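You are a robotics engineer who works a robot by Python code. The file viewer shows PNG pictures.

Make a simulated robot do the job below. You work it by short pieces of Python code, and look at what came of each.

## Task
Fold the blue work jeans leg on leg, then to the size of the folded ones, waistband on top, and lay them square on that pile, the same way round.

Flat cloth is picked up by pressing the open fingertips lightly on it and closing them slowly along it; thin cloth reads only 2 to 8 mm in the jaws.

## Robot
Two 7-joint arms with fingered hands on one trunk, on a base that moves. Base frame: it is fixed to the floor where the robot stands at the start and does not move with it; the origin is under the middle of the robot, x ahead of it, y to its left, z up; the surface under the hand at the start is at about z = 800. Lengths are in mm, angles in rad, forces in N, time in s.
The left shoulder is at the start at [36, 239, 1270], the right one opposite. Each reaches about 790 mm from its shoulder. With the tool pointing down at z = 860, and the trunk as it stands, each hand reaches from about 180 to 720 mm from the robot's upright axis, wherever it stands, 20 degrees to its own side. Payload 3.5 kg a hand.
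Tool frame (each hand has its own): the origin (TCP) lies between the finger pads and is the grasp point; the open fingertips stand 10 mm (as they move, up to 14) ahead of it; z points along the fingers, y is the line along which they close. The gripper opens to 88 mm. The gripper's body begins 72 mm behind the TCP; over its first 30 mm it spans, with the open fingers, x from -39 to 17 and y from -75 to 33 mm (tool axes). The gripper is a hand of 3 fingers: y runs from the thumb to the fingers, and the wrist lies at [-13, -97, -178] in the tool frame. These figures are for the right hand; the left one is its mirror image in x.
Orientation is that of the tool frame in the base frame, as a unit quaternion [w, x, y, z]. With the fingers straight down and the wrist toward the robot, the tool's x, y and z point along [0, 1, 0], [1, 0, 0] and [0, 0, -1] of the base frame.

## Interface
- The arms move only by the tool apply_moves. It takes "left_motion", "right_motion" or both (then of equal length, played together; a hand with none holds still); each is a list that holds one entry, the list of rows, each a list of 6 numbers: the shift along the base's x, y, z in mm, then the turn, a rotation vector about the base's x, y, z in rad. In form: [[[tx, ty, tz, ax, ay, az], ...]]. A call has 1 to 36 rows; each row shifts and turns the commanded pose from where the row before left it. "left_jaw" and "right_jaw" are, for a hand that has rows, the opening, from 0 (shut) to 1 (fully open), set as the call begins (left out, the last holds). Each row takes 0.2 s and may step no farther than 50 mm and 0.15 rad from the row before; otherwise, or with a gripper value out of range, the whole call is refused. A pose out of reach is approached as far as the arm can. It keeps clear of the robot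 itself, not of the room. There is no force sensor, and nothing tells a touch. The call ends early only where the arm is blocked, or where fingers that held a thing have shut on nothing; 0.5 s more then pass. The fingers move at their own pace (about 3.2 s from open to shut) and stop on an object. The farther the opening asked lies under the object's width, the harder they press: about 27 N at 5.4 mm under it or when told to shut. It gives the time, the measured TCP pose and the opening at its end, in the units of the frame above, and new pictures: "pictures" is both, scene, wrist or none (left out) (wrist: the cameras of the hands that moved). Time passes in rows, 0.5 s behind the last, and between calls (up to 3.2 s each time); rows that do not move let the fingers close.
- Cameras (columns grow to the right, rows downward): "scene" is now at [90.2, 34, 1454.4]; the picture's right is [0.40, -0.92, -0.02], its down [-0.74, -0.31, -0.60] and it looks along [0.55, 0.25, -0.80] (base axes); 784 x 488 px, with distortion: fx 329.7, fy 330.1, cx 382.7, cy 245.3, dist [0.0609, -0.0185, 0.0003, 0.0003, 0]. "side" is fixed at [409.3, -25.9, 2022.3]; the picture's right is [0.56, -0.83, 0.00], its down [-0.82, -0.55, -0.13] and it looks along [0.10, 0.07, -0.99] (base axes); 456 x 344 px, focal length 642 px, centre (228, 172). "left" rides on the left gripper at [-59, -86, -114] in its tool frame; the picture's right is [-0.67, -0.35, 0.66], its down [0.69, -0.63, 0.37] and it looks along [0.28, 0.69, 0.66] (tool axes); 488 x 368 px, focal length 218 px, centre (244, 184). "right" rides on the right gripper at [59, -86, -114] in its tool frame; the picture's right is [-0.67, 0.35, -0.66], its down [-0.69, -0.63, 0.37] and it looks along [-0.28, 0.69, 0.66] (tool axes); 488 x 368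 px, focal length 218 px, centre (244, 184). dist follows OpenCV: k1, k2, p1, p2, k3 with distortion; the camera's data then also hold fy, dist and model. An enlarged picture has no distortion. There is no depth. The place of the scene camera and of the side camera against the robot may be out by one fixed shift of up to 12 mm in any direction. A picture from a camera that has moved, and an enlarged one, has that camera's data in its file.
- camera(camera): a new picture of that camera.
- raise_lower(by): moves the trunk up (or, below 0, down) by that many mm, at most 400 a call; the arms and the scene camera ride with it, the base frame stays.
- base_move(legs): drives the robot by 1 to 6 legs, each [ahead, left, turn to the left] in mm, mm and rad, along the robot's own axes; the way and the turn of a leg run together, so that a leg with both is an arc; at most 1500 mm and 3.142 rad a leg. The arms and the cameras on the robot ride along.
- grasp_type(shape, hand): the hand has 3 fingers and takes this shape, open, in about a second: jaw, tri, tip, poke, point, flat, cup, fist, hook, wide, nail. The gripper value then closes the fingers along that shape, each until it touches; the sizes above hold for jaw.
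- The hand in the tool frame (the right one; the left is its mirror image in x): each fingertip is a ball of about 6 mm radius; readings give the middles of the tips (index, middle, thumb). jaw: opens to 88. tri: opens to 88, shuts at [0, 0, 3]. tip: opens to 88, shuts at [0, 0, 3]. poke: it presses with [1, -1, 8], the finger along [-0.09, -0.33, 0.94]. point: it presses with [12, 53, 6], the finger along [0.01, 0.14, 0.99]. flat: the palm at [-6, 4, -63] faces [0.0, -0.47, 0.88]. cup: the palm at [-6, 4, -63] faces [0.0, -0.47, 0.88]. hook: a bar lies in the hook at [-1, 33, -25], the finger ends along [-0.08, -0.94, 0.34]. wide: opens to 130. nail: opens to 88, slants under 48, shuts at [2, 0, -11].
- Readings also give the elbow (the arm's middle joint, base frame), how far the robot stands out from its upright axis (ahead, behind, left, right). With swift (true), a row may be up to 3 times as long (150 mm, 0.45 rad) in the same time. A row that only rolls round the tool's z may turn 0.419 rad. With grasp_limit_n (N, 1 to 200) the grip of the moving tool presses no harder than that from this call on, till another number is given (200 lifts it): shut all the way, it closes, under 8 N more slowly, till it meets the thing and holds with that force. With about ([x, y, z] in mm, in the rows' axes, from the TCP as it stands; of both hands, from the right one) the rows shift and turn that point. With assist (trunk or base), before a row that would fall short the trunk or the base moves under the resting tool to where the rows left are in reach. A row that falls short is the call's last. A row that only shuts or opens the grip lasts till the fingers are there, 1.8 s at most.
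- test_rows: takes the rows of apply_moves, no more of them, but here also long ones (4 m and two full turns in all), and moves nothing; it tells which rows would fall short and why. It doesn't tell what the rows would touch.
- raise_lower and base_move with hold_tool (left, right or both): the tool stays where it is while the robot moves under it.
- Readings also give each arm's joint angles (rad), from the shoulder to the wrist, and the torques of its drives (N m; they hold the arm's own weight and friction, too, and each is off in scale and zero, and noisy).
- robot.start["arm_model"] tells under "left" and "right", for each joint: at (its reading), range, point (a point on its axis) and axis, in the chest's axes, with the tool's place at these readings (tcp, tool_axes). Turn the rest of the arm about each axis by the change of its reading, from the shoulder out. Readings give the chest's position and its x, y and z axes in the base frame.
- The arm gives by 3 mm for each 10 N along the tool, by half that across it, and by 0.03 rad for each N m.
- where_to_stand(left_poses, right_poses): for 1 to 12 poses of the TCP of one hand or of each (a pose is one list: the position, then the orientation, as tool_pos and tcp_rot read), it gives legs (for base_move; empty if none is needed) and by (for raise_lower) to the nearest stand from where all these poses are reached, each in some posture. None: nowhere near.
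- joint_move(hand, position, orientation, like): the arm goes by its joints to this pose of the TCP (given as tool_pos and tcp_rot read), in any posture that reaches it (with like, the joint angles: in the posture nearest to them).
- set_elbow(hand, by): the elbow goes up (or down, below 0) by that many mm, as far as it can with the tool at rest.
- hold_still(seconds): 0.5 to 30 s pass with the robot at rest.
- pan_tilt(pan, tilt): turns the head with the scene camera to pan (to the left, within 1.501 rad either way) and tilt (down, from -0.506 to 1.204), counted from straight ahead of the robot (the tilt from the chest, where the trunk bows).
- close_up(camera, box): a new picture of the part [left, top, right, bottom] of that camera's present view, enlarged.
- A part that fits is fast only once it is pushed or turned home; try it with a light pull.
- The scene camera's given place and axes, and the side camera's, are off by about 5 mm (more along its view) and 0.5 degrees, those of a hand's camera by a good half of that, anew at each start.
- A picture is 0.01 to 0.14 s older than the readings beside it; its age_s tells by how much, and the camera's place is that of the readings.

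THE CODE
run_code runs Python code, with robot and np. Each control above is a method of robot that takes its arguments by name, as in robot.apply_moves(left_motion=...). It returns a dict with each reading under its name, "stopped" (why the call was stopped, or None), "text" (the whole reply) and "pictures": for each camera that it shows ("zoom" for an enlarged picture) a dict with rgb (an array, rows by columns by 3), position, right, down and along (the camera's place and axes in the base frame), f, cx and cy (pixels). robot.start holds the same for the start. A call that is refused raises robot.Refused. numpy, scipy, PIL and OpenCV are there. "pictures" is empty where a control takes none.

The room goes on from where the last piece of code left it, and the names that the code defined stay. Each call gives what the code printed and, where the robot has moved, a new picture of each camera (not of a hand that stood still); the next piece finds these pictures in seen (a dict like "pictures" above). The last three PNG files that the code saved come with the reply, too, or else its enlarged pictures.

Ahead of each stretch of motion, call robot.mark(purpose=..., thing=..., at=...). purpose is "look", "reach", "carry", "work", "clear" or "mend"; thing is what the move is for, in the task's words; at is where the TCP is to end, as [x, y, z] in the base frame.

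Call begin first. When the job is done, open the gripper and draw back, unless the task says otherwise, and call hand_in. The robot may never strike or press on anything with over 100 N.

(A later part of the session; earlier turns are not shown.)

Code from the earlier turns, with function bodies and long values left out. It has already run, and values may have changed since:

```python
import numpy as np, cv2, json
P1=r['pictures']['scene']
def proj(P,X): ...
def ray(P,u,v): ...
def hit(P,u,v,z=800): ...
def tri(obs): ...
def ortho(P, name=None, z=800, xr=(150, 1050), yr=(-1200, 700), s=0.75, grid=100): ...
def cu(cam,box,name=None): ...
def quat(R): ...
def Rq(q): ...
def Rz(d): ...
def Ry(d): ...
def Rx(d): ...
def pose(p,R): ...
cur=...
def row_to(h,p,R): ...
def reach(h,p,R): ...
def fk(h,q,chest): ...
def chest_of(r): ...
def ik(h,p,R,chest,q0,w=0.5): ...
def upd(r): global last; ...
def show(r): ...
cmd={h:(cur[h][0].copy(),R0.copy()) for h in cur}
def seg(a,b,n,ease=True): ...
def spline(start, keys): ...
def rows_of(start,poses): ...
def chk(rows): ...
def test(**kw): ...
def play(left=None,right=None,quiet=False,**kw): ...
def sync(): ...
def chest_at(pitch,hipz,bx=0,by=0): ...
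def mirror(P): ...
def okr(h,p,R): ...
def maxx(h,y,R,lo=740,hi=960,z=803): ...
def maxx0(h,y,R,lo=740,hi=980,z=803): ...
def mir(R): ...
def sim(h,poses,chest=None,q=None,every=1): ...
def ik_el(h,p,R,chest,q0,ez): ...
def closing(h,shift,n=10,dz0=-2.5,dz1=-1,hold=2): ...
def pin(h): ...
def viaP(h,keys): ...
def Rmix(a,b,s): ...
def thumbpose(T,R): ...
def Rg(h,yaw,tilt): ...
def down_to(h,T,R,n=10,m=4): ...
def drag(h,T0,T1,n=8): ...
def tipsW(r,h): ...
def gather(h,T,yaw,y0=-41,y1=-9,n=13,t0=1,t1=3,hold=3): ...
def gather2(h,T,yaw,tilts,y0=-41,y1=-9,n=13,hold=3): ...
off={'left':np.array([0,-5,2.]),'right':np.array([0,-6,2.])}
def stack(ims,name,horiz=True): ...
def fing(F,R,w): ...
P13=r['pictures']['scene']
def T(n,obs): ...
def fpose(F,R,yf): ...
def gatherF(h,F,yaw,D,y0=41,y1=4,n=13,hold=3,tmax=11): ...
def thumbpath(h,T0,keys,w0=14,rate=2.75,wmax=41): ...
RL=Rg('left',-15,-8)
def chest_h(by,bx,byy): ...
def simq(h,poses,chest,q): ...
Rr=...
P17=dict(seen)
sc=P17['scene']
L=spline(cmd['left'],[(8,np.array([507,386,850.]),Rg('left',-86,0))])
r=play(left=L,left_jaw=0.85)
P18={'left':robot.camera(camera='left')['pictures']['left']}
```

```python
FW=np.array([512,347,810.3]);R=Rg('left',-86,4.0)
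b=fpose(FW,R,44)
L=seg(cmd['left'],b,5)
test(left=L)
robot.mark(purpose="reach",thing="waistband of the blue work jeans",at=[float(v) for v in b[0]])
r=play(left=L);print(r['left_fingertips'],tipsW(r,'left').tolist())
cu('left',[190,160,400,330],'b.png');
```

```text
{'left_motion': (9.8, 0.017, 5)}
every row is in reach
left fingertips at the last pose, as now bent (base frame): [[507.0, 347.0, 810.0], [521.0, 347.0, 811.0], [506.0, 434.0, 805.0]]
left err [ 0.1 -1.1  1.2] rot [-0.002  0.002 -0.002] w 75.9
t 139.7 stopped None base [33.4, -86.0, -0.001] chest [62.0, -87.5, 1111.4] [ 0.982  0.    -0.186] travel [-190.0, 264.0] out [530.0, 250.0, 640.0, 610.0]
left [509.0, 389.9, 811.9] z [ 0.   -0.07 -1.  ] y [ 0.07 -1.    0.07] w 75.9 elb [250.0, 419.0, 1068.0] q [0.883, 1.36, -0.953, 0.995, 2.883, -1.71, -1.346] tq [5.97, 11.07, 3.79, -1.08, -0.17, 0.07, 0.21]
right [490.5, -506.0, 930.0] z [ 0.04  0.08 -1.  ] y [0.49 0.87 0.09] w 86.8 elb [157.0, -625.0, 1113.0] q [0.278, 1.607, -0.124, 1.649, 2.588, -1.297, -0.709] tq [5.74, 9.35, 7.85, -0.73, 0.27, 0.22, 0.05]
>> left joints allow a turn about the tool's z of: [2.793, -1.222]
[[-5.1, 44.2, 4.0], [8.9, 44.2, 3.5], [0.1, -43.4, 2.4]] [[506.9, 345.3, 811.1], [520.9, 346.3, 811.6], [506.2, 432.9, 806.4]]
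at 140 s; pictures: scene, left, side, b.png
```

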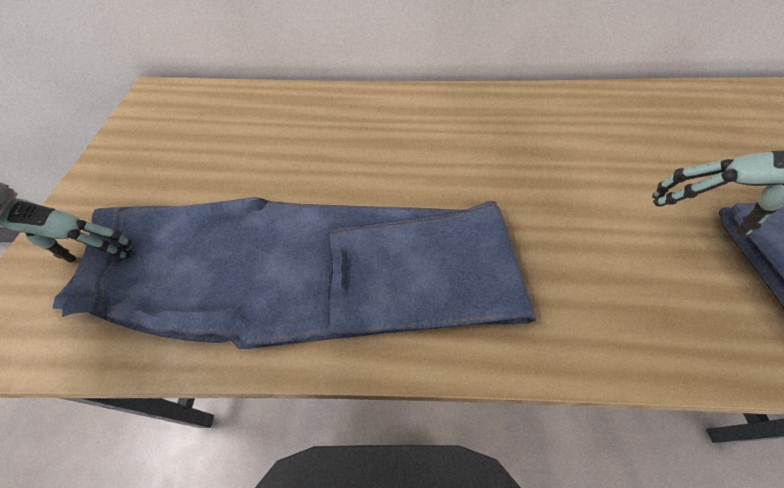

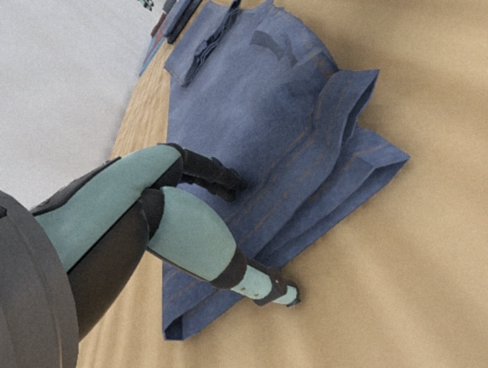

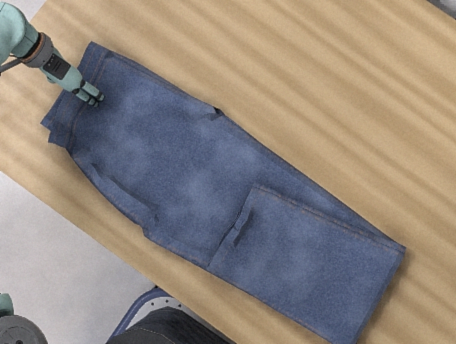

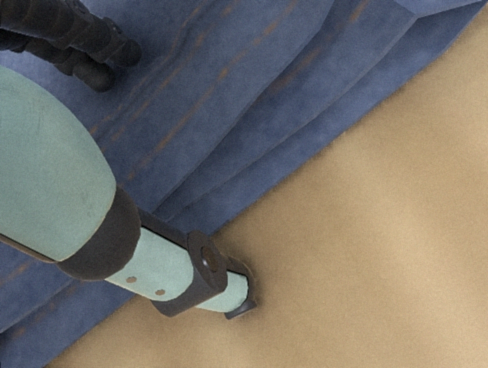

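```python
L=gatherF('left',FW,-86,5.5,y0=44,n=14)
test(left=L)
robot.mark(purpose="reach",thing="waistband of the blue work jeans",at=[float(v) for v in L[-1][0]])
r=play(left=L,left_jaw=0);print(r['left_fingertips'],tipsW(r,'left').tolist())
cu('left',[160,130,400,330],'b.png');
r=robot.hold_still(seconds=0.5);upd(r);print(r['left_fingertips'],r['left_gripper_width'])
```

```text
{'left_motion': (2.9, 0.028, 17)}
every row is in reach
left fingertips at the last pose, as now bent (base frame): [[510.0, 307.0, 817.0], [524.0, 308.0, 818.0], [509.0, 394.0, 801.0]]
left err [ 0.3 -1.   2.7] rot [-0.004  0.001  0.002] w 3.0
t 143.6 stopped None base [33.4, -86.0, -0.001] chest [61.5, -88.2, 1111.7] [ 0.983  0.    -0.185] travel [-190.0, 264.0] out [530.0, 250.0, 620.0, 610.0]
left [512.0, 350.6, 815.7] z [ 0.01 -0.19 -0.98] y [ 0.07 -0.98  0.2 ] w 3.0 elb [238.0, 409.0, 1010.0] q [0.648, 1.175, -0.38, 1.047, 2.695, -1.913, -1.089] tq [4.2, 11.89, 2.83, -0.03, -0.99, -0.38, 0.19]
right [490.3, -506.6, 929.8] z [ 0.05  0.08 -1.  ] y [0.49 0.87 0.09] w 86.8 elb [157.0, -625.0, 1113.0] q [0.281, 1.606, -0.127, 1.648, 2.588, -1.299, -0.707] tq [5.75, 9.74, 8.15, -0.33, 0.34, 0.33, -0.02]
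>> left joints allow a turn about the tool's z of: [0.524, -1.222]
[[-5.1, -0.4, 2.8], [9.4, 2.0, 2.9], [0.0, -17.3, 2.3]] [[506.9, 350.1, 812.9], [521.6, 348.8, 813.2], [510.8, 367.1, 810.1]]
[[-5.1, -0.4, 2.8], [8.7, 0.5, 3.7], [0.0, -17.3, 2.3]] 0.0
at 144 s; pictures: scene, left, side, b.png
```

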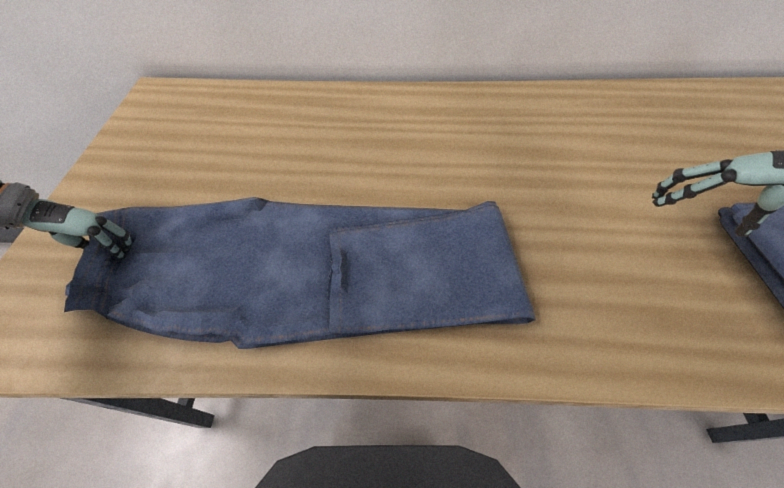

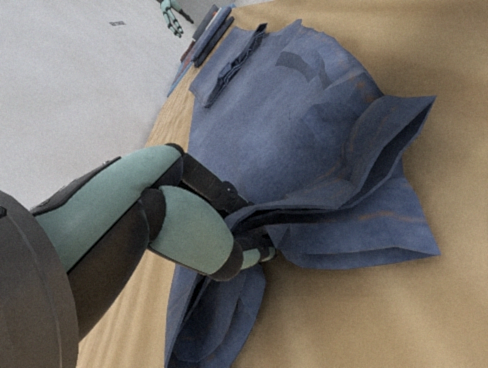

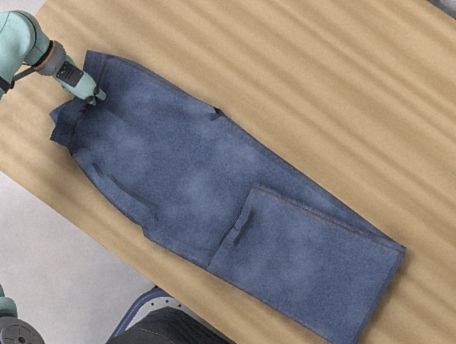

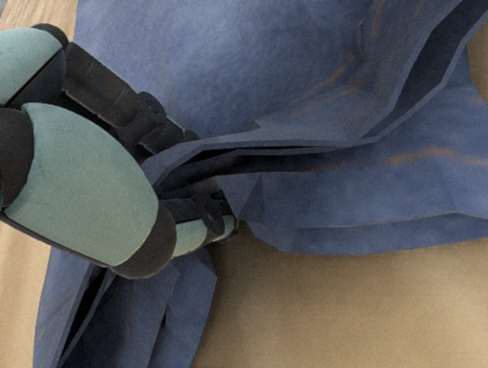

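```python
off['left']=np.array([0,-1,3.]);print(pin('left'))
L=viaP('left',[(3,[513,335,848],Rg('left',-86,8)),(9,[519,255,945],Rg('left',-86,0))])
test(left=L)
robot.mark(purpose="work",thing="waistband of the blue work jeans",at=[float(v) for v in L[-1][0]])
r=play(left=L);print(r['left_fingertips'])
cu('scene',[30,120,330,360],'a.png');
```

```text
[511.65097066 351.99135204 809.83676861]
{'left_motion': (25.3, 0.023, 9)}
every row is in reach
left fingertips at the last pose, as now bent (base frame): [[514.0, 254.0, 945.0], [528.0, 254.0, 944.0], [518.0, 271.0, 946.0]]
left err [ 0.7 -0.8 -0.2] rot [ 0.004  0.    -0.002] w 0.0
t 146.6 stopped None base [33.4, -86.0, -0.001] chest [62.7, -87.7, 1111.6] [ 0.982  0.    -0.186] travel [-190.0, 264.0] out [550.0, 250.0, 570.0, 610.0]
left [519.8, 253.2, 947.8] z [-0.  0. -1.] y [ 0.07 -1.   -0.  ] w 0.0 elb [248.0, 421.0, 1079.0] q [0.855, 1.356, -0.449, 1.578, 2.587, -1.782, -0.571] tq [7.15, 11.52, 6.59, 0.12, 0.47, 0.54, 0.13]
right [491.0, -506.1, 929.7] z [ 0.04  0.08 -1.  ] y [0.49 0.87 0.09] w 86.8 elb [157.0, -625.0, 1114.0] q [0.278, 1.607, -0.124, 1.649, 2.588, -1.297, -0.709] tq [5.2, 9.96, 8.45, -0.48, 0.4, 0.36, -0.03]
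>> left joints allow a turn about the tool's z of: [0.349, -2.618]
[[-5.1, -0.4, 2.8], [9.5, 0.0, 3.1], [0.1, -16.5, 3.0]]
at 147 s; pictures: scene, left, side, a.png
```

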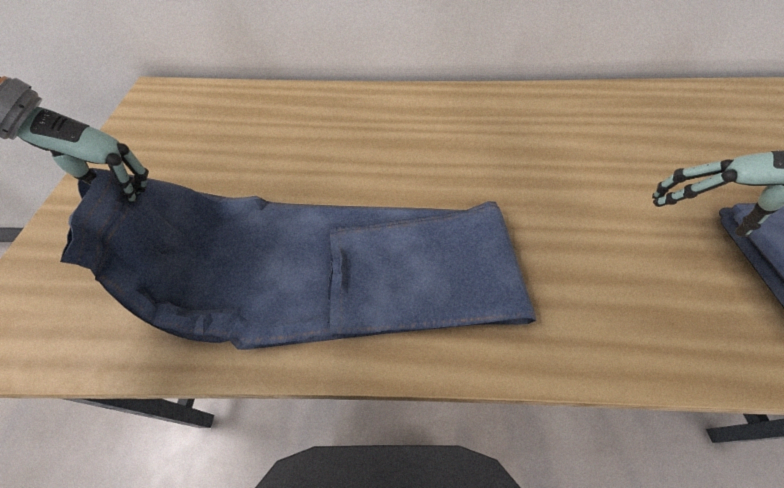

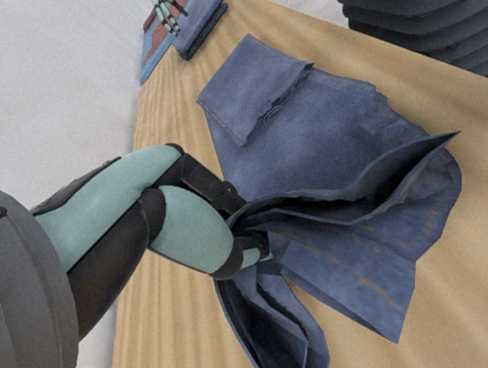

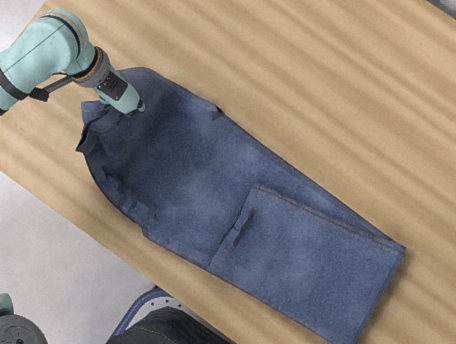

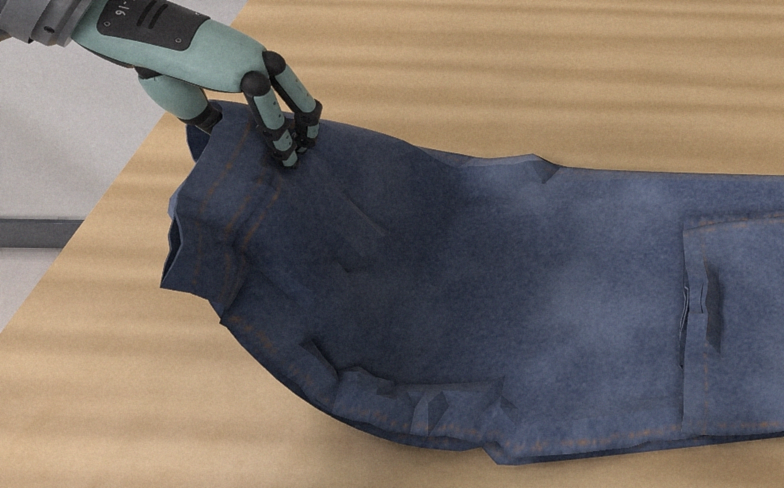

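```python
L=viaP('left',[(5,[526,150,1008],Rg('left',-86,-6)),(9,[533,50,1022],Rg('left',-86,-12)),(14,[540,-65,992],Rg('left',-86,-19)),(19,[547,-175,922],Rg('left',-86,-25)),(23,[551,-236,850],Rg('left',-86,-28))])
test(left=L);sim('left',L,every=5)
robot.mark(purpose="work",thing="waistband of the blue work jeans",at=[float(v) for v in L[-1][0]])
r=play(left=L);print(r['left_fingertips'])
P19={k:robot.camera(camera=k)['pictures'][k] for k in ('scene','side')}
stack([ortho(P19['side'],None,z=825,xr=(320,700),yr=(-400,150),s=1.8,grid=50),ortho(P19['scene'],None,z=825,xr=(320,700),yr=(-400,150),s=1.8,grid=50)],'a.png',False)
cu('scene',[270,160,590,360],'b.png');
```

```text
{'left_motion': (27.4, 0.026, 23)}
left hand would fall short: row 23 (row 23: the arm would meet the robot's body; short by 4.0 mm and 0.0 rad; the last pose is in reach with the trunk moved by -150.0 mm; with assist the robot looks for a place from which the rows are in reach)
left fingertips at the last pose, as now bent (base frame): [[546.0, -237.0, 849.0], [560.0, -236.0, 849.0], [550.0, -222.0, 857.0]]
left 0 [520. 235. 965.] e 0.0 0.0 elb [ 259.  416. 1085.] wr [ 526.  328. 1145.] [ 0.92  1.34 -0.48  1.61  2.57 -1.79 -0.49]
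left 5 [ 528.  125. 1016.] e 0.0 0.0 elb [ 327.  370. 1108.] wr [ 535.  198. 1205.] [ 1.28  1.18 -0.67  1.72  2.47 -1.83 -0.08]
left 10 [5.360e+02 1.000e+00 1.018e+03] e 0.0 0.0 elb [ 395.  278. 1124.] wr [ 545.   50. 1215.] [ 1.55  0.86 -0.89  1.63  2.31 -1.86  0.21]
left 15 [ 543. -113.  971.] e 0.0 0.0 elb [ 425.  163. 1116.] wr [ 554.  -87. 1172.] [ 1.66  0.48 -1.04  1.36  2.14 -1.84  0.28]
left 20 [ 549. -211.  890.] e 0.0 0.0 elb [ 403.   37. 1088.] wr [ 561. -202. 1093.] [ 1.7   0.05 -1.12  0.82  1.96 -1.73  0.11]
left 22 [ 551. -238.  852.] e 0.1 0.0 elb [ 367.  -27. 1082.] wr [ 564. -235. 1055.] [ 1.74 -0.19 -1.13  0.4   1.91 -1.64 -0.11]
left err [0.9 1.  2.3] rot [-0.002 -0.    -0.002] w 0.0
t 152.6 stopped None base [33.4, -85.9, -0.001] chest [63.1, -89.3, 1111.6] [ 0.982  0.001 -0.187] travel [-190.0, 264.0] out [580.0, 250.0, 320.0, 610.0]
left [552.1, -237.3, 854.5] z [-0.03  0.47 -0.88] y [ 0.06 -0.88 -0.47] w 0.0 elb [375.0, -14.0, 1082.0] q [1.726, -0.141, -1.134, 0.497, 1.915, -1.653, -0.056] tq [10.35, 4.14, 3.29, 0.8, 0.1, 0.43, 0.14]
right [491.1, -506.1, 929.8] z [ 0.04  0.08 -1.  ] y [0.49 0.87 0.09] w 86.8 elb [156.0, -625.0, 1115.0] q [0.276, 1.611, -0.124, 1.656, 2.587, -1.292, -0.705] tq [5.47, 9.34, 8.4, -0.61, 0.43, 0.23, -0.04]
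>> left hand out of reach, approached as far as the arm can: row 23 (row 23: the arm would meet the robot's body; short by 4.0 mm and 0.0 rad)
>> left joints allow a turn about the tool's z of: [0.0, -1.047]
[[-4.7, -1.2, 2.3], [9.7, -0.8, 2.8], [0.1, -16.5, 3.0]]
at 153 s; pictures: scene, left, side, a.png, b.png
```

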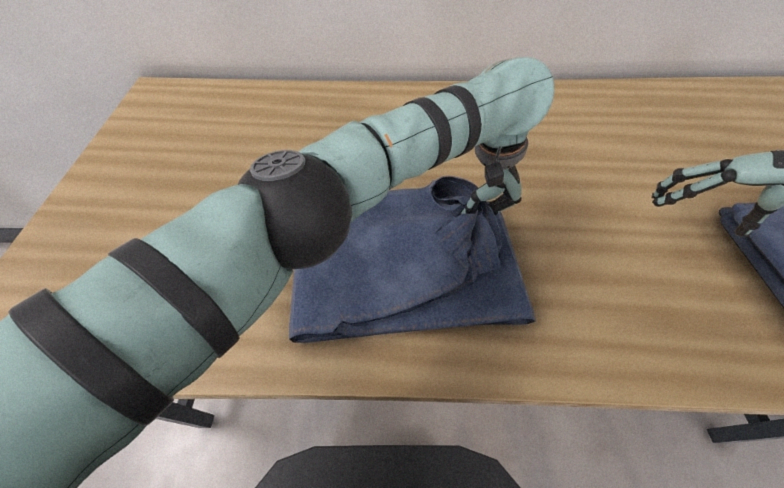

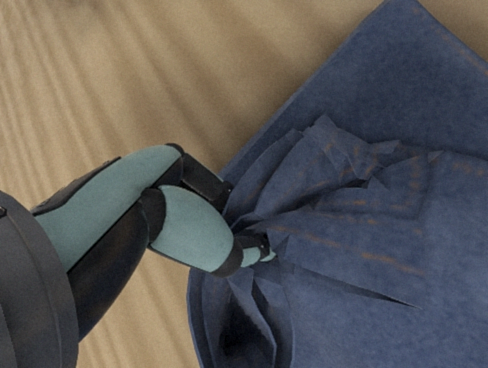

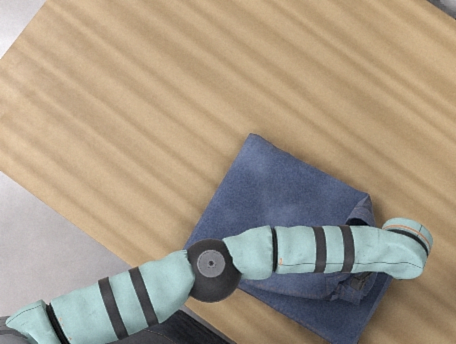

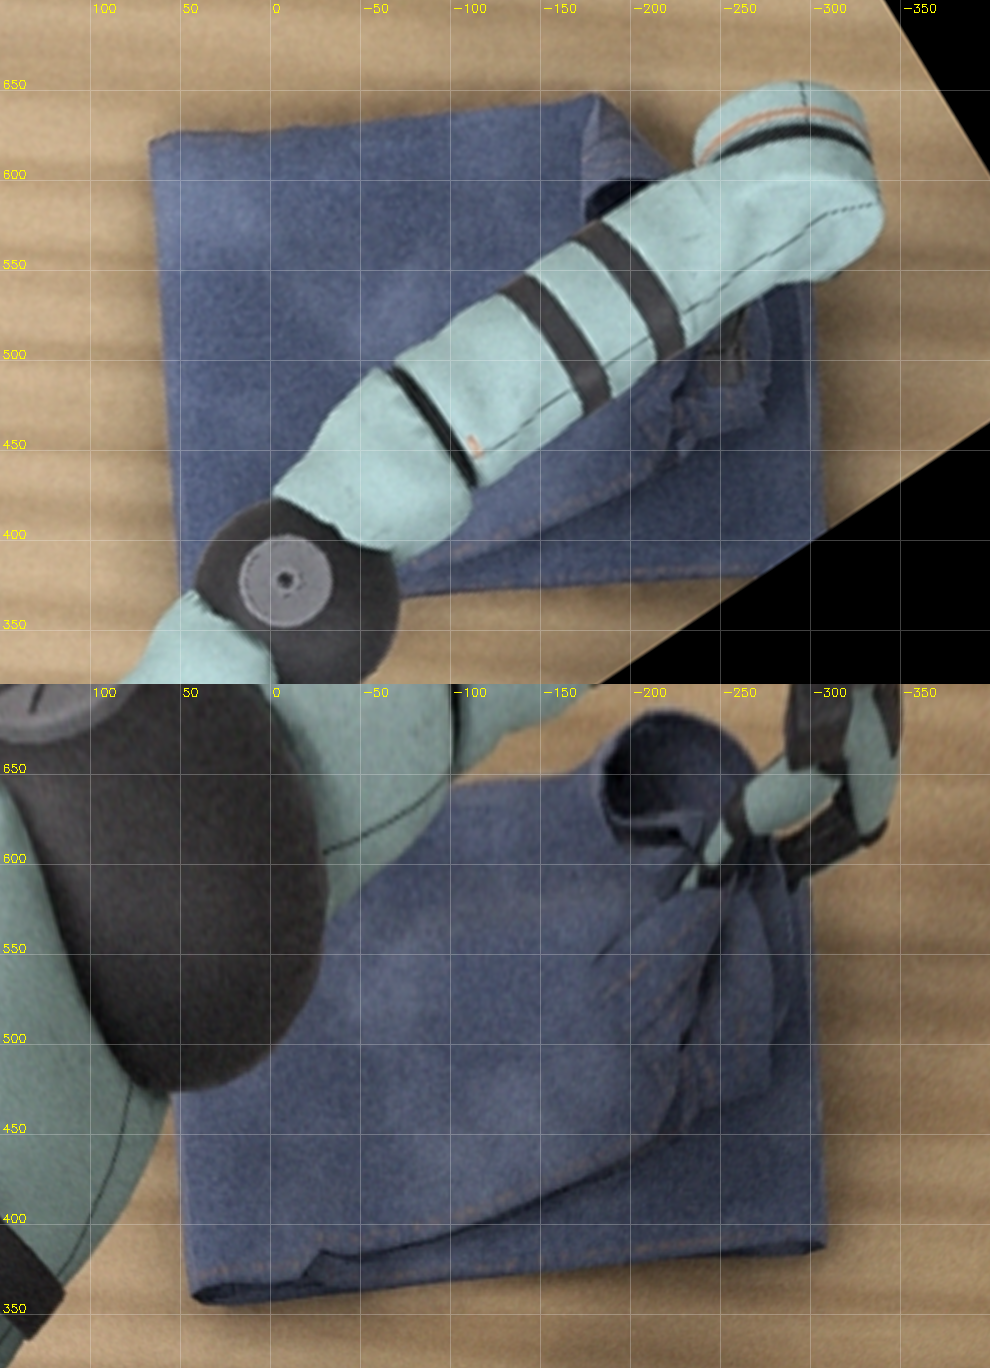

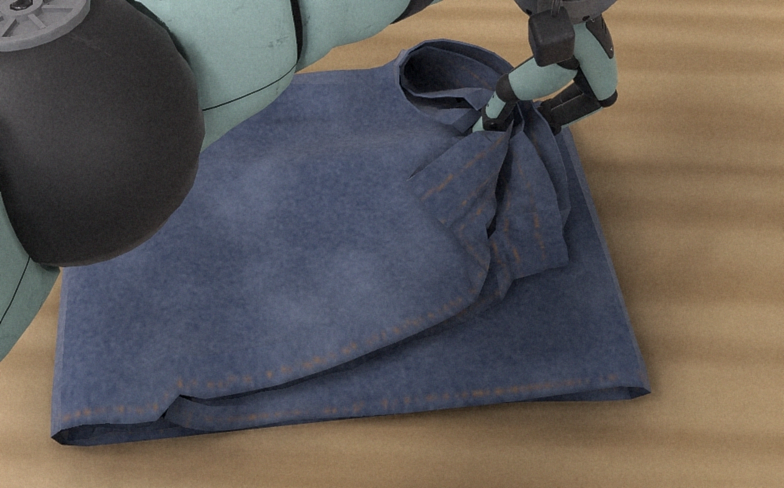

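```python
sync()
T0=cmd['left'][0]+cmd['left'][1]@np.array([0,-16,2.6]);print(T0)
L=thumbpath('left',T0,[(3,[550,-220,856],Rg('left',-85,-22)),(9,[548,-198,838],Rg('left',-80,2)),(11,[549,-210,833],Rg('left',-76,10)),(18,[556,-312,834],Rg('left',-62,18)),(20,[555,-322,855],Rg('left',-60,20)),(23,[545,-290,910],Rg('left',-60,18))],w0=16)
test(left=L);sim('left',L,every=4);
```

```text
[ 551.05580832 -221.9791178   859.69039809]
{'left_motion': (27.5, 0.078, 23)}
every row is in reach
left fingertips at the last pose, as now bent (base frame): [[559.0, -324.0, 924.0], [571.0, -317.0, 923.0], [556.0, -308.0, 918.0]]
left 0 [ 552. -237.  854.] e 0.0 0.0 elb [ 382.   -5. 1077.] wr [ 564. -227. 1056.] [ 1.7  -0.1  -1.13  0.56  1.9  -1.62 -0.04]
left 4 [ 552. -234.  848.] e 0.0 0.0 elb [ 405.   62. 1051.] wr [ 557. -182. 1044.] [ 1.56  0.1  -1.12  0.94  1.8  -1.42  0.03]
left 8 [ 553. -229.  841.] e 0.0 0.0 elb [ 404.  123. 1010.] wr [ 548. -125. 1016.] [ 1.37  0.25 -1.04  1.21  1.64 -1.15 -0.  ]
left 12 [ 563. -273.  844.] e 0.0 0.0 elb [394. 108. 991.] wr [ 534. -143.  997.] [ 1.32  0.18 -1.01  1.19  1.4  -0.92  0.09]
left 16 [ 573. -337.  848.] e 0.0 0.0 elb [382.  50. 996.] wr [ 520. -202.  990.] [ 1.38 -0.   -1.01  0.99  1.15 -0.77  0.26]
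left 20 [ 572. -351.  886.] e 0.0 0.0 elb [ 384.   44. 1006.] wr [ 508. -214. 1021.] [ 1.41 -0.02 -0.97  1.05  1.02 -0.83  0.46]
left 22 [ 564. -323.  925.] e 0.0 0.0 elb [ 397.   74. 1016.] wr [ 502. -189. 1064.] [ 1.42  0.1  -0.94  1.25  1.08 -1.    0.57]
at 153 s; pictures: scene, side
```

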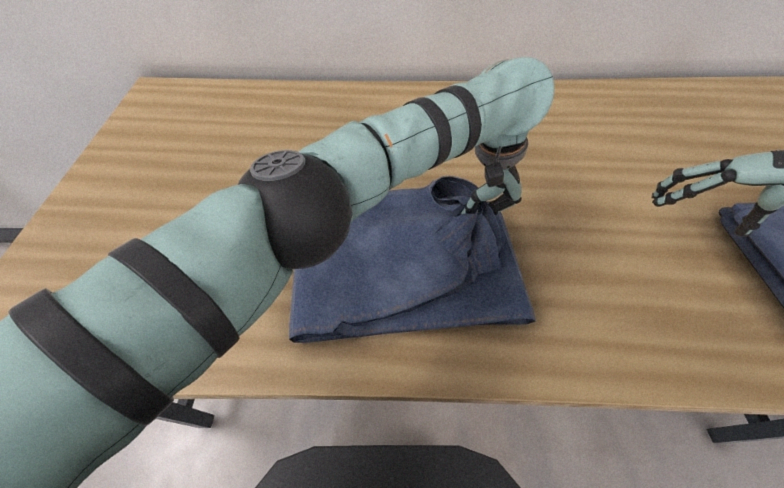

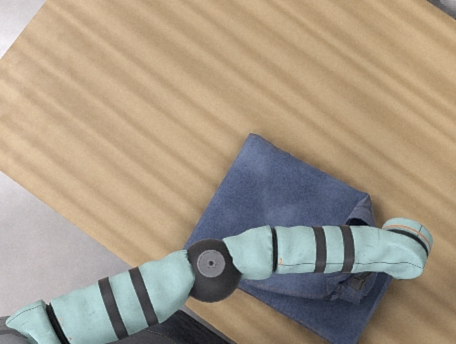

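```python
robot.mark(purpose="clear",thing="waistband of the blue work jeans",at=[float(v) for v in L[-1][0]])
r=play(left=L,left_jaw=1.0)
cu('scene',[270,160,590,360],'b.png');
```

```text
left err [-0.3  2.4  1.5] rot [-0.001 -0.002 -0.001] w 84.8
t 159.0 stopped None base [33.4, -85.9, -0.001] chest [63.1, -89.5, 1111.1] [ 0.982  0.001 -0.187] travel [-190.0, 264.0] out [570.0, 250.0, 300.0, 610.0]
left [563.8, -320.8, 926.4] z [ 0.16 -0.27 -0.95] y [ 0.47 -0.82  0.31] w 84.8 elb [409.0, 88.0, 1045.0] q [1.522, 0.175, -1.096, 1.286, 1.134, -0.901, 0.672] tq [9.83, 3.09, 5.91, 0.72, -0.19, 0.55, 0.16]
right [491.0, -506.6, 929.5] z [ 0.05  0.08 -1.  ] y [0.49 0.87 0.09] w 86.8 elb [156.0, -625.0, 1114.0] q [0.274, 1.611, -0.12, 1.655, 2.588, -1.293, -0.707] tq [5.76, 9.43, 8.18, -0.48, 0.38, 0.31, 0.03]
>> left joints allow a turn about the tool's z of: [1.047, -1.222]
at 159 s; pictures: scene, left, side, b.png
```

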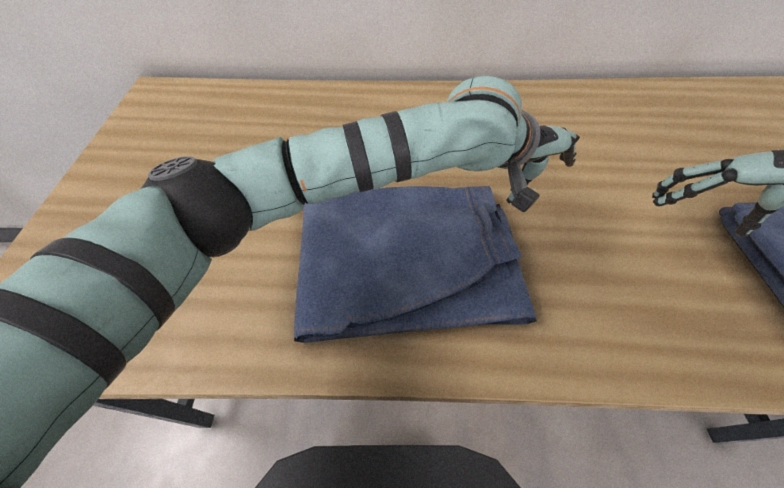

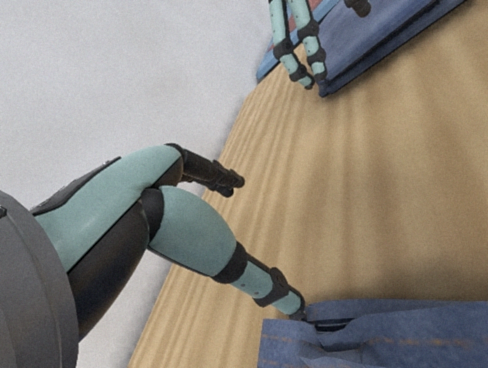

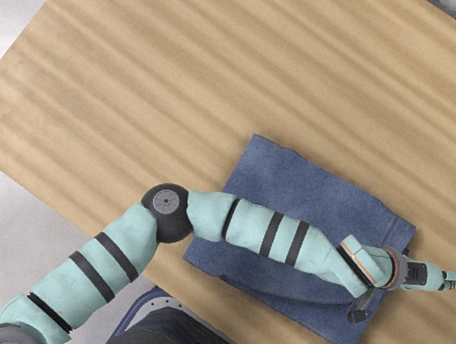

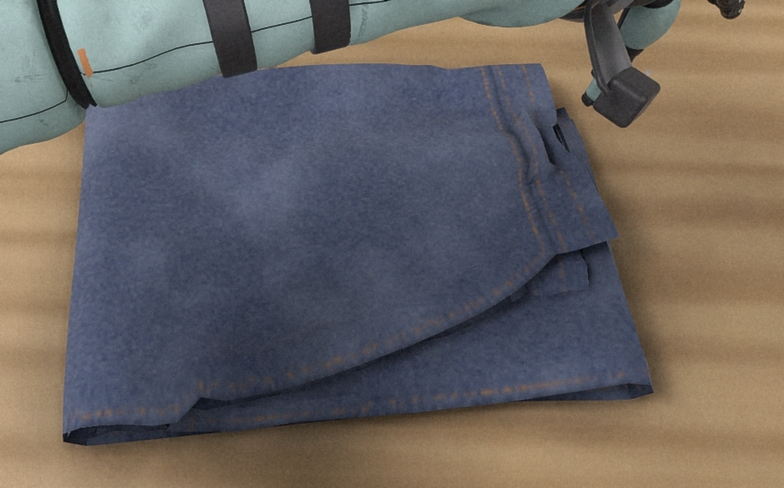

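```python
P20={k:robot.camera(camera=k)['pictures'][k] for k in ('scene','side','left','right')}
stack([ortho(P20['side'],None,z=825,xr=(320,700),yr=(-380,130),s=1.8,grid=50),ortho(P20['scene'],None,z=825,xr=(320,700),yr=(-380,130),s=1.8,grid=50)],'a.png')
stack([cu('right',[40,0,300,190])['rgb'],cu('left',[240,260,488,368])['rgb']],'b.png')
# blue table and table legs, for the drive to the pile
for z in (750,800): print('blue table',z,hit(P13,627,208,z).round(),hit(P13,440,114,z).round())
print('leg foot',hit(P13,480,363,0).round(),hit(P13,521,334,0).round(),'table corner',hit(P1,684,192,800).round())
```

```text
blue table 750 [  236. -1500.   750.] [ 1091. -1537.   750.]
blue table 800 [  229. -1386.   800.] [ 1008. -1420.   800.]
leg foot [  301. -1163.     0.] [  261. -1455.     0.] table corner [  267. -1209.   800.]
at 159 s; pictures: a.png, b.png
```

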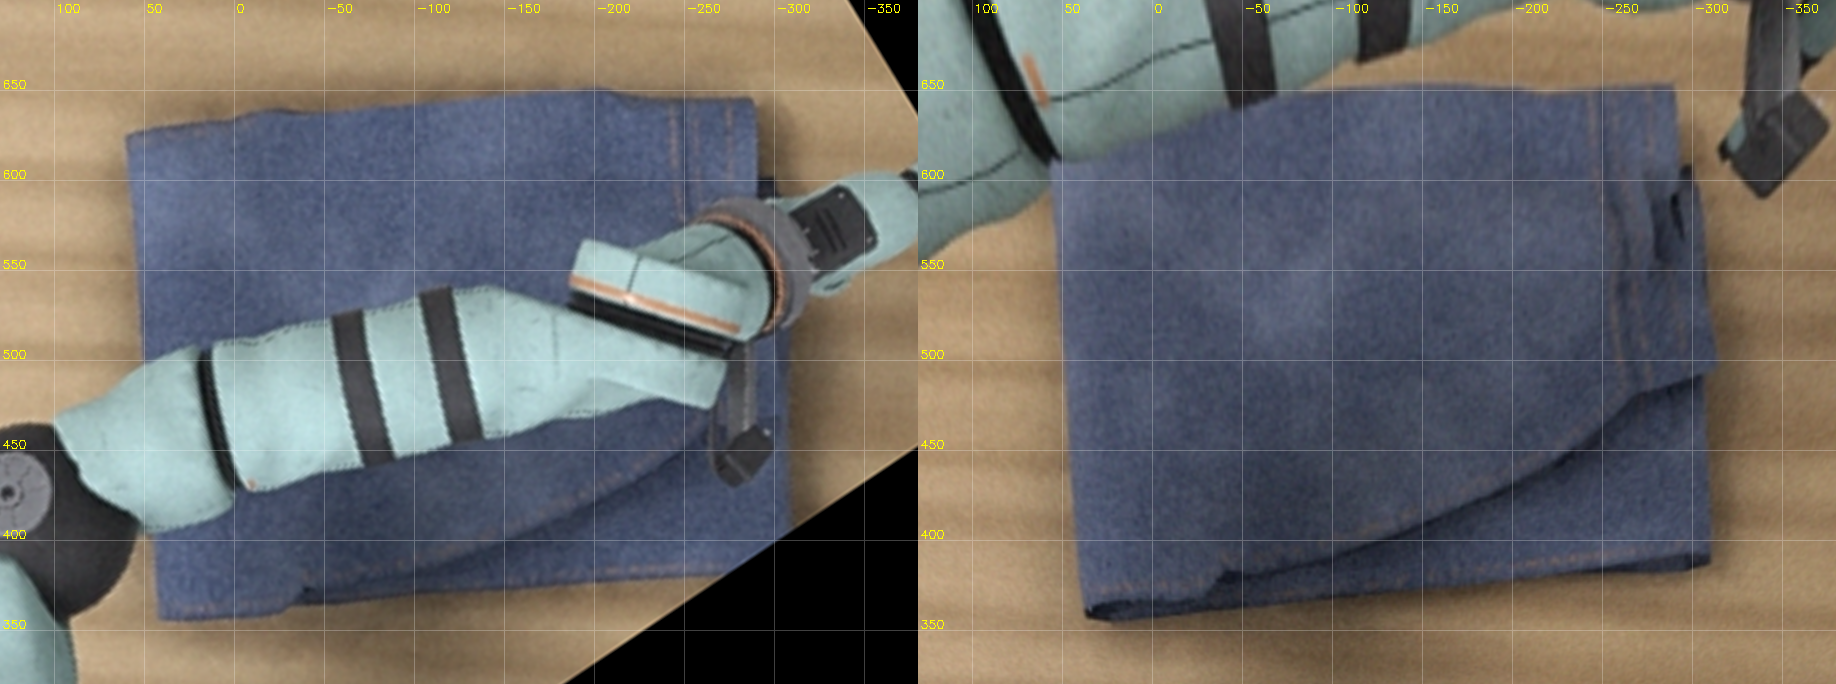

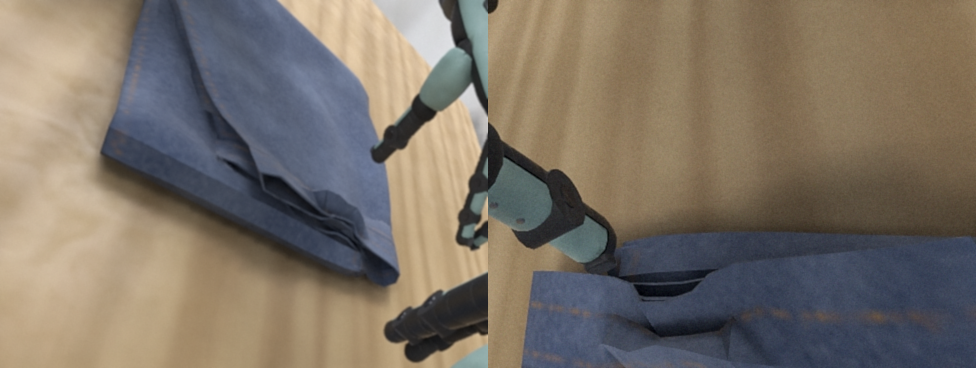

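```python
FL=np.array([492,-20,821.]);FR=np.array([516,-234,821.])
RLg=Rg('left',-86,11);RRg=Rg('right',-94,11)
bL=fpose(FL,RLg,44);bR=fpose(FR,RRg,44);print(bL[0],bR[0])
L=spline(cmd['left'],[(7,np.array([525,-130,935.]),Rg('left',-74,14)),(15,bL[0]+[0,0,52],RLg)])
Rr=spline(cmd['right'],[(4,np.array([495,-490,930.]),Rg('right',-68,6)),(15,bR[0]+[0,0,52],RRg)])
test(left=L,right=Rr);sim('left',L,every=7);sim('right',Rr,every=7)
robot.mark(purpose="reach",thing="folded blue work jeans",at=[float(v) for v in Rr[-1][0]])
r=play(L,Rr,left_jaw=0.85,right_jaw=0.85)
P21={k:robot.camera(camera=k)['pictures'][k] for k in ('scene','side','left','right')}
stack([ortho(P21['left'],None,z=812,xr=(340,660),yr=(-100,120),s=2.5,grid=20),ortho(P21['right'],None,z=812,xr=(340,660),yr=(-380,-160),s=2.5,grid=20)],'a.png')
```

```text
[488.94052099  23.75258819 816.04009935] [ 519.05947901 -277.75258819  816.04009935]
{'left_motion': (31.9, 0.036, 15), 'right_motion': (31.3, 0.042, 15)}
every row is in reach
left fingertips at the last pose, as now bent (base frame): [[486.0, -21.0, 875.0], [501.0, -23.0, 876.0], [485.0, 74.0, 859.0]]
right fingertips at the last pose, as now bent (base frame): [[510.0, -230.0, 875.0], [524.0, -227.0, 874.0], [522.0, -326.0, 858.0]]
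left 0 [ 558. -292.  929.] e 0.0 0.0 elb [ 414.  115. 1044.] wr [ 501. -158. 1069.] [ 1.49  0.27 -1.1   1.39  1.19 -0.92  0.64]
left 7 [ 520. -108.  934.] e 0.0 0.0 elb [ 381.  288. 1053.] wr [ 498.   27. 1084.] [ 1.31  0.83 -1.01  1.86  1.71 -0.95  0.16]
left 14 [489.  24. 868.] e 0.0 0.0 elb [ 305.  371. 1030.] wr [ 493.  153. 1024.] [ 0.99  1.09 -0.87  1.92  2.09 -1.04 -0.45]
right 0 [ 492. -505.  930.] e 0.0 0.0 elb [ 164. -626. 1106.] wr [ 451. -610. 1098.] [ 0.33  1.58 -0.15  1.63  2.59 -1.34 -0.71]
right 7 [ 501. -445.  920.] e 0.0 0.0 elb [ 206. -614. 1068.] wr [ 488. -565. 1083.] [ 0.58  1.41 -0.31  1.63  2.6  -1.53 -0.71]
right 14 [ 519. -278.  868.] e 0.0 0.0 elb [ 292. -546.  995.] wr [ 541. -406. 1024.] [ 0.84  1.01 -0.56  1.65  2.36 -1.53 -0.64]
left err [-0.7  1.9  1. ] rot [ 0.002 -0.003  0.003] w 77.9
right err [-0.6  0.6 -0.2] rot [ 0.     0.003 -0.001] w 75.2
t 163.1 stopped None base [33.4, -85.9, -0.001] chest [63.4, -87.3, 1111.1] [ 0.982  0.    -0.188] travel [-190.0, 264.0] out [570.0, 250.0, 530.0, 540.0]
left [488.2, 25.7, 869.0] z [ 0.02 -0.19 -0.98] y [ 0.07 -0.98  0.19] w 77.9 elb [303.0, 376.0, 1034.0] q [0.997, 1.11, -0.881, 1.941, 2.079, -1.025, -0.435] tq [8.06, 6.79, 5.55, 0.69, 0.23, 0.47, 0.15]
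right [518.5, -277.2, 867.8] z [-0.02  0.19 -0.98] y [-0.07  0.98  0.19] w 75.2 elb [288.0, -546.0, 996.0] q [0.836, 1.021, -0.552, 1.667, 2.358, -1.529, -0.635] tq [9.4, 6.31, 7.77, 1.58, 0.42, 0.44, 0.0]
>> left joints allow a turn about the tool's z of: [4.014, -2.094]
>> right joints allow a turn about the tool's z of: [2.443, -1.047]
at 163 s; pictures: scene, right, left, side, a.png
```

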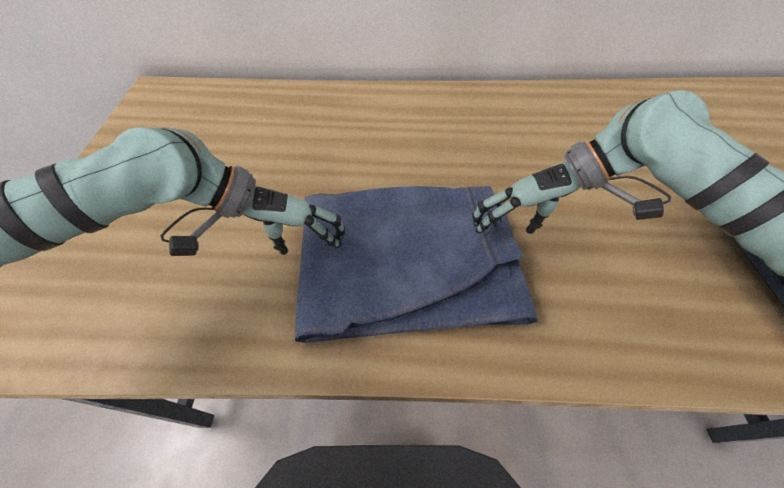

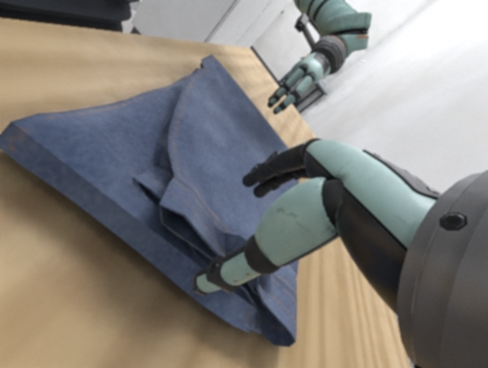

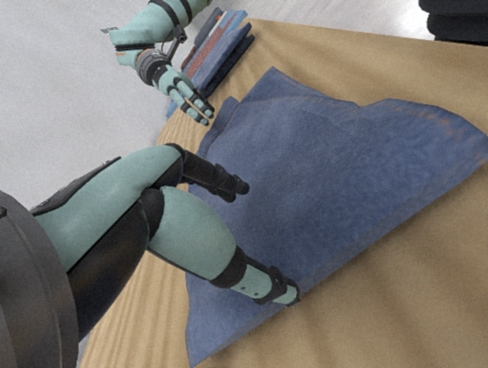

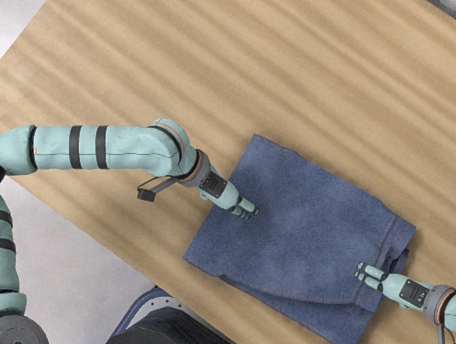

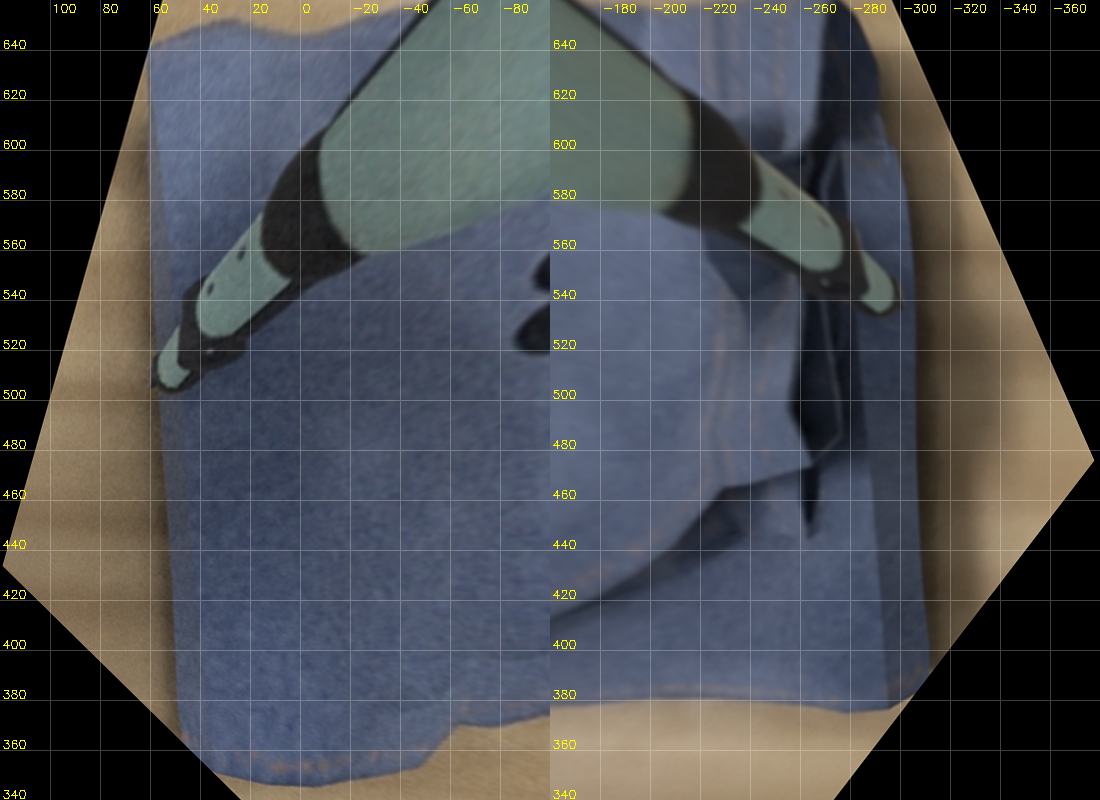

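```python
bL=fpose(FL+[0,0,-0.5],RLg,44);bR=fpose(FR+[0,0,0.5],RRg,44)
robot.mark(purpose="reach",thing="folded blue work jeans",at=[float(v) for v in bR[0]])
r=play(seg(cmd['left'],bL,6),seg(cmd['right'],bR,6))
for h in cur: print(h,r[h+'_fingertips'],tipsW(r,h).tolist())
stack([cu('left',[170,150,400,340])['rgb'],cu('right',[90,150,320,340])['rgb']],'b.png')
```

```text
left err [-0.6  2.3  2.3] rot [-0.002 -0.001  0.003] w 74.6
right err [-1.3  0.7  1.4] rot [ 0.002  0.004 -0.003] w 75.2
t 164.8 stopped None base [33.4, -86.0, -0.001] chest [62.4, -87.1, 1111.3] [ 0.982  0.    -0.186] travel [-190.0, 264.0] out [560.0, 250.0, 530.0, 530.0]
left [488.3, 26.1, 817.8] z [ 0.01 -0.19 -0.98] y [ 0.07 -0.98  0.19] w 74.6 elb [297.0, 368.0, 1003.0] q [0.908, 1.04, -0.901, 1.866, 2.014, -0.981, -0.541] tq [6.27, 6.33, 4.12, 0.64, -0.27, -0.18, 0.21]
right [517.8, -277.1, 817.9] z [-0.02  0.19 -0.98] y [-0.06  0.98  0.19] w 75.2 elb [281.0, -536.0, 970.0] q [0.766, 0.949, -0.564, 1.599, 2.285, -1.494, -0.742] tq [8.55, 5.7, 5.13, 1.36, -0.16, -0.33, 0.02]
>> left joints allow a turn about the tool's z of: [3.84, -2.094]
>> right joints allow a turn about the tool's z of: [2.443, -3.491]
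left [[-4.0, 43.4, 1.6], [9.4, 43.8, 3.1], [0.3, -44.3, 2.7]] [[487.4, -17.0, 824.6], [500.8, -16.7, 823.2], [485.5, 69.0, 806.6]]
right [[5.5, 43.1, 3.3], [-8.5, 44.1, 3.2], [0.3, -43.9, 3.2]] [[509.5, -234.6, 823.0], [523.4, -232.7, 823.3], [520.3, -319.5, 806.3]]
at 165 s; pictures: scene, right, left, side, b.png
```

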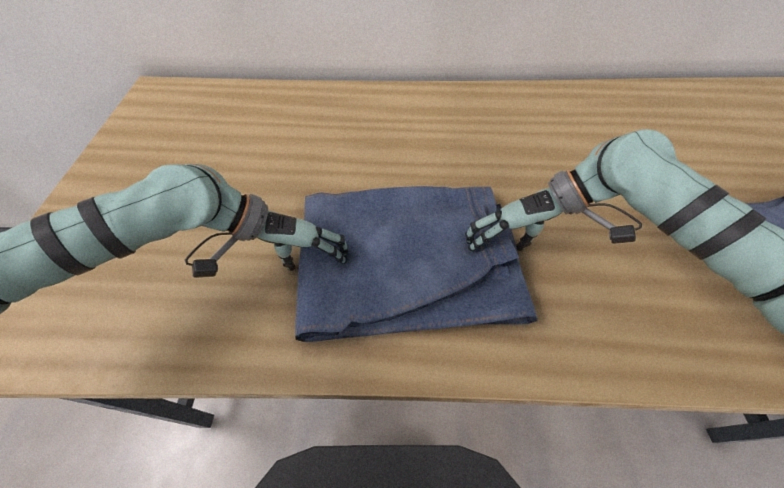

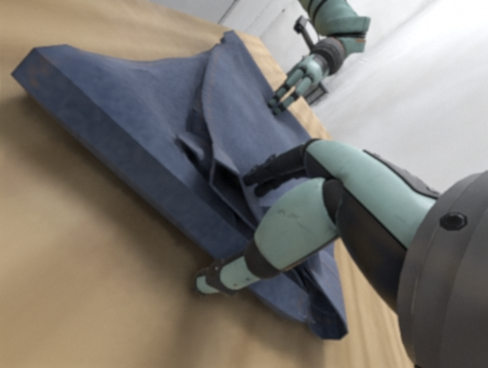

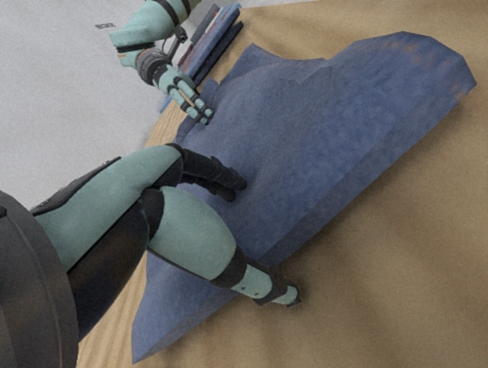

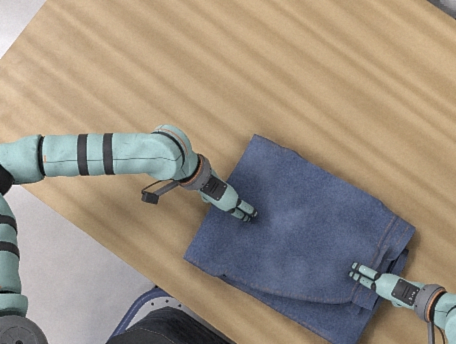

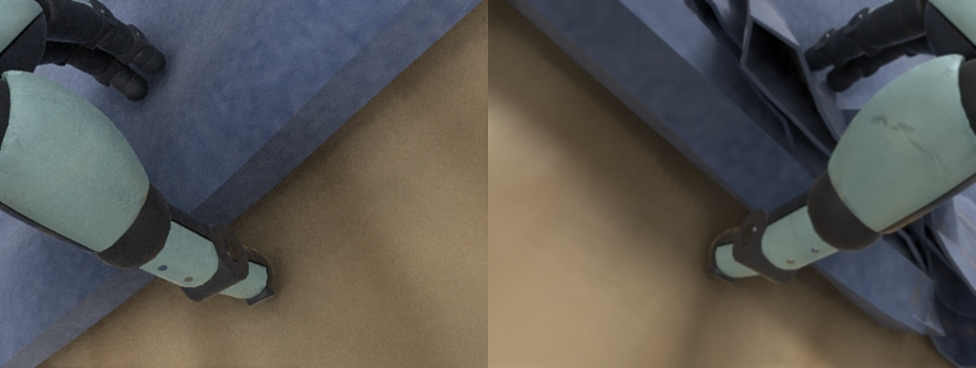

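```python
L=gatherF('left',FL+[0,0,-0.8],-86,16.3,y0=44,y1=7,n=13,tmax=28,hold=4);Rr=gatherF('right',FR+[0,0,0.3],-94,16.3,y0=44,y1=7,n=13,tmax=28,hold=4)
test(left=L,right=Rr)
robot.mark(purpose="reach",thing="folded blue work jeans",at=[float(v) for v in Rr[-1][0]])
r=play(L,Rr,left_jaw=0,right_jaw=0)
for h in cur: print(h,r[h+'_fingertips'],tipsW(r,h).tolist())
cu('scene',[260,160,580,360],'a.png');
r=robot.hold_still(seconds=0.5);upd(r);print(r['left_fingertips'],r['right_fingertips'],r['left_gripper_width'],r['right_gripper_width'])
```

```text
{'left_motion': (2.9, 0.065, 17), 'right_motion': (2.9, 0.065, 17)}
every row is in reach
left fingertips at the last pose, as now bent (base frame): [[489.0, -51.0, 839.0], [503.0, -50.0, 839.0], [488.0, 27.0, 798.0]]
right fingertips at the last pose, as now bent (base frame): [[508.0, -201.0, 838.0], [522.0, -200.0, 839.0], [519.0, -279.0, 799.0]]
left err [-1.7  1.8  5.5] rot [-0.    -0.002  0.005] w 7.3
right err [-0.7  0.2  5.5] rot [ 0.    -0.004  0.003] w 9.6
t 169.4 stopped None base [33.4, -85.9, -0.001] chest [60.3, -87.0, 1111.7] [ 0.983  0.    -0.184] travel [-190.0, 264.0] out [560.0, 250.0, 520.0, 510.0]
left [489.8, -10.4, 825.5] z [ 0.04 -0.47 -0.88] y [ 0.06 -0.88  0.47] w 7.3 elb [279.0, 355.0, 957.0] q [0.757, 0.922, -0.77, 1.789, 2.208, -0.887, -0.857] tq [4.35, 8.39, 2.12, -0.71, -1.36, -0.8, -0.06]
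right [515.8, -241.6, 826.6] z [-0.03  0.47 -0.88] y [-0.07  0.88  0.47] w 9.6 elb [273.0, -517.0, 937.0] q [0.691, 0.831, -0.468, 1.511, 2.457, -1.482, -0.908] tq [4.15, 5.4, 0.72, 0.48, -1.58, -1.28, -0.06]
>> left joints allow a turn about the tool's z of: [3.665, -0.349]
>> right joints allow a turn about the tool's z of: [2.618, -3.316]
left [[-4.7, 3.9, 3.3], [11.1, 4.3, 2.9], [0.1, -18.0, 1.8]] [[485.5, -15.7, 824.4], [501.3, -14.7, 825.0], [488.8, 4.6, 815.5]]
right [[4.2, 2.8, 2.5], [-8.7, 2.7, 3.7], [2.6, -25.5, 2.1]] [[511.3, -238.3, 825.7], [524.2, -236.9, 824.6], [514.8, -263.3, 812.8]]
[[-7.1, 3.4, 3.8], [9.6, 1.6, 5.1], [-0.2, -19.3, 2.1]] [[4.2, 2.8, 2.5], [-8.4, 3.4, 5.2], [2.3, -25.1, 2.0]] 0.0 5.0
at 171 s; pictures: scene, right, left, side, a.png
```

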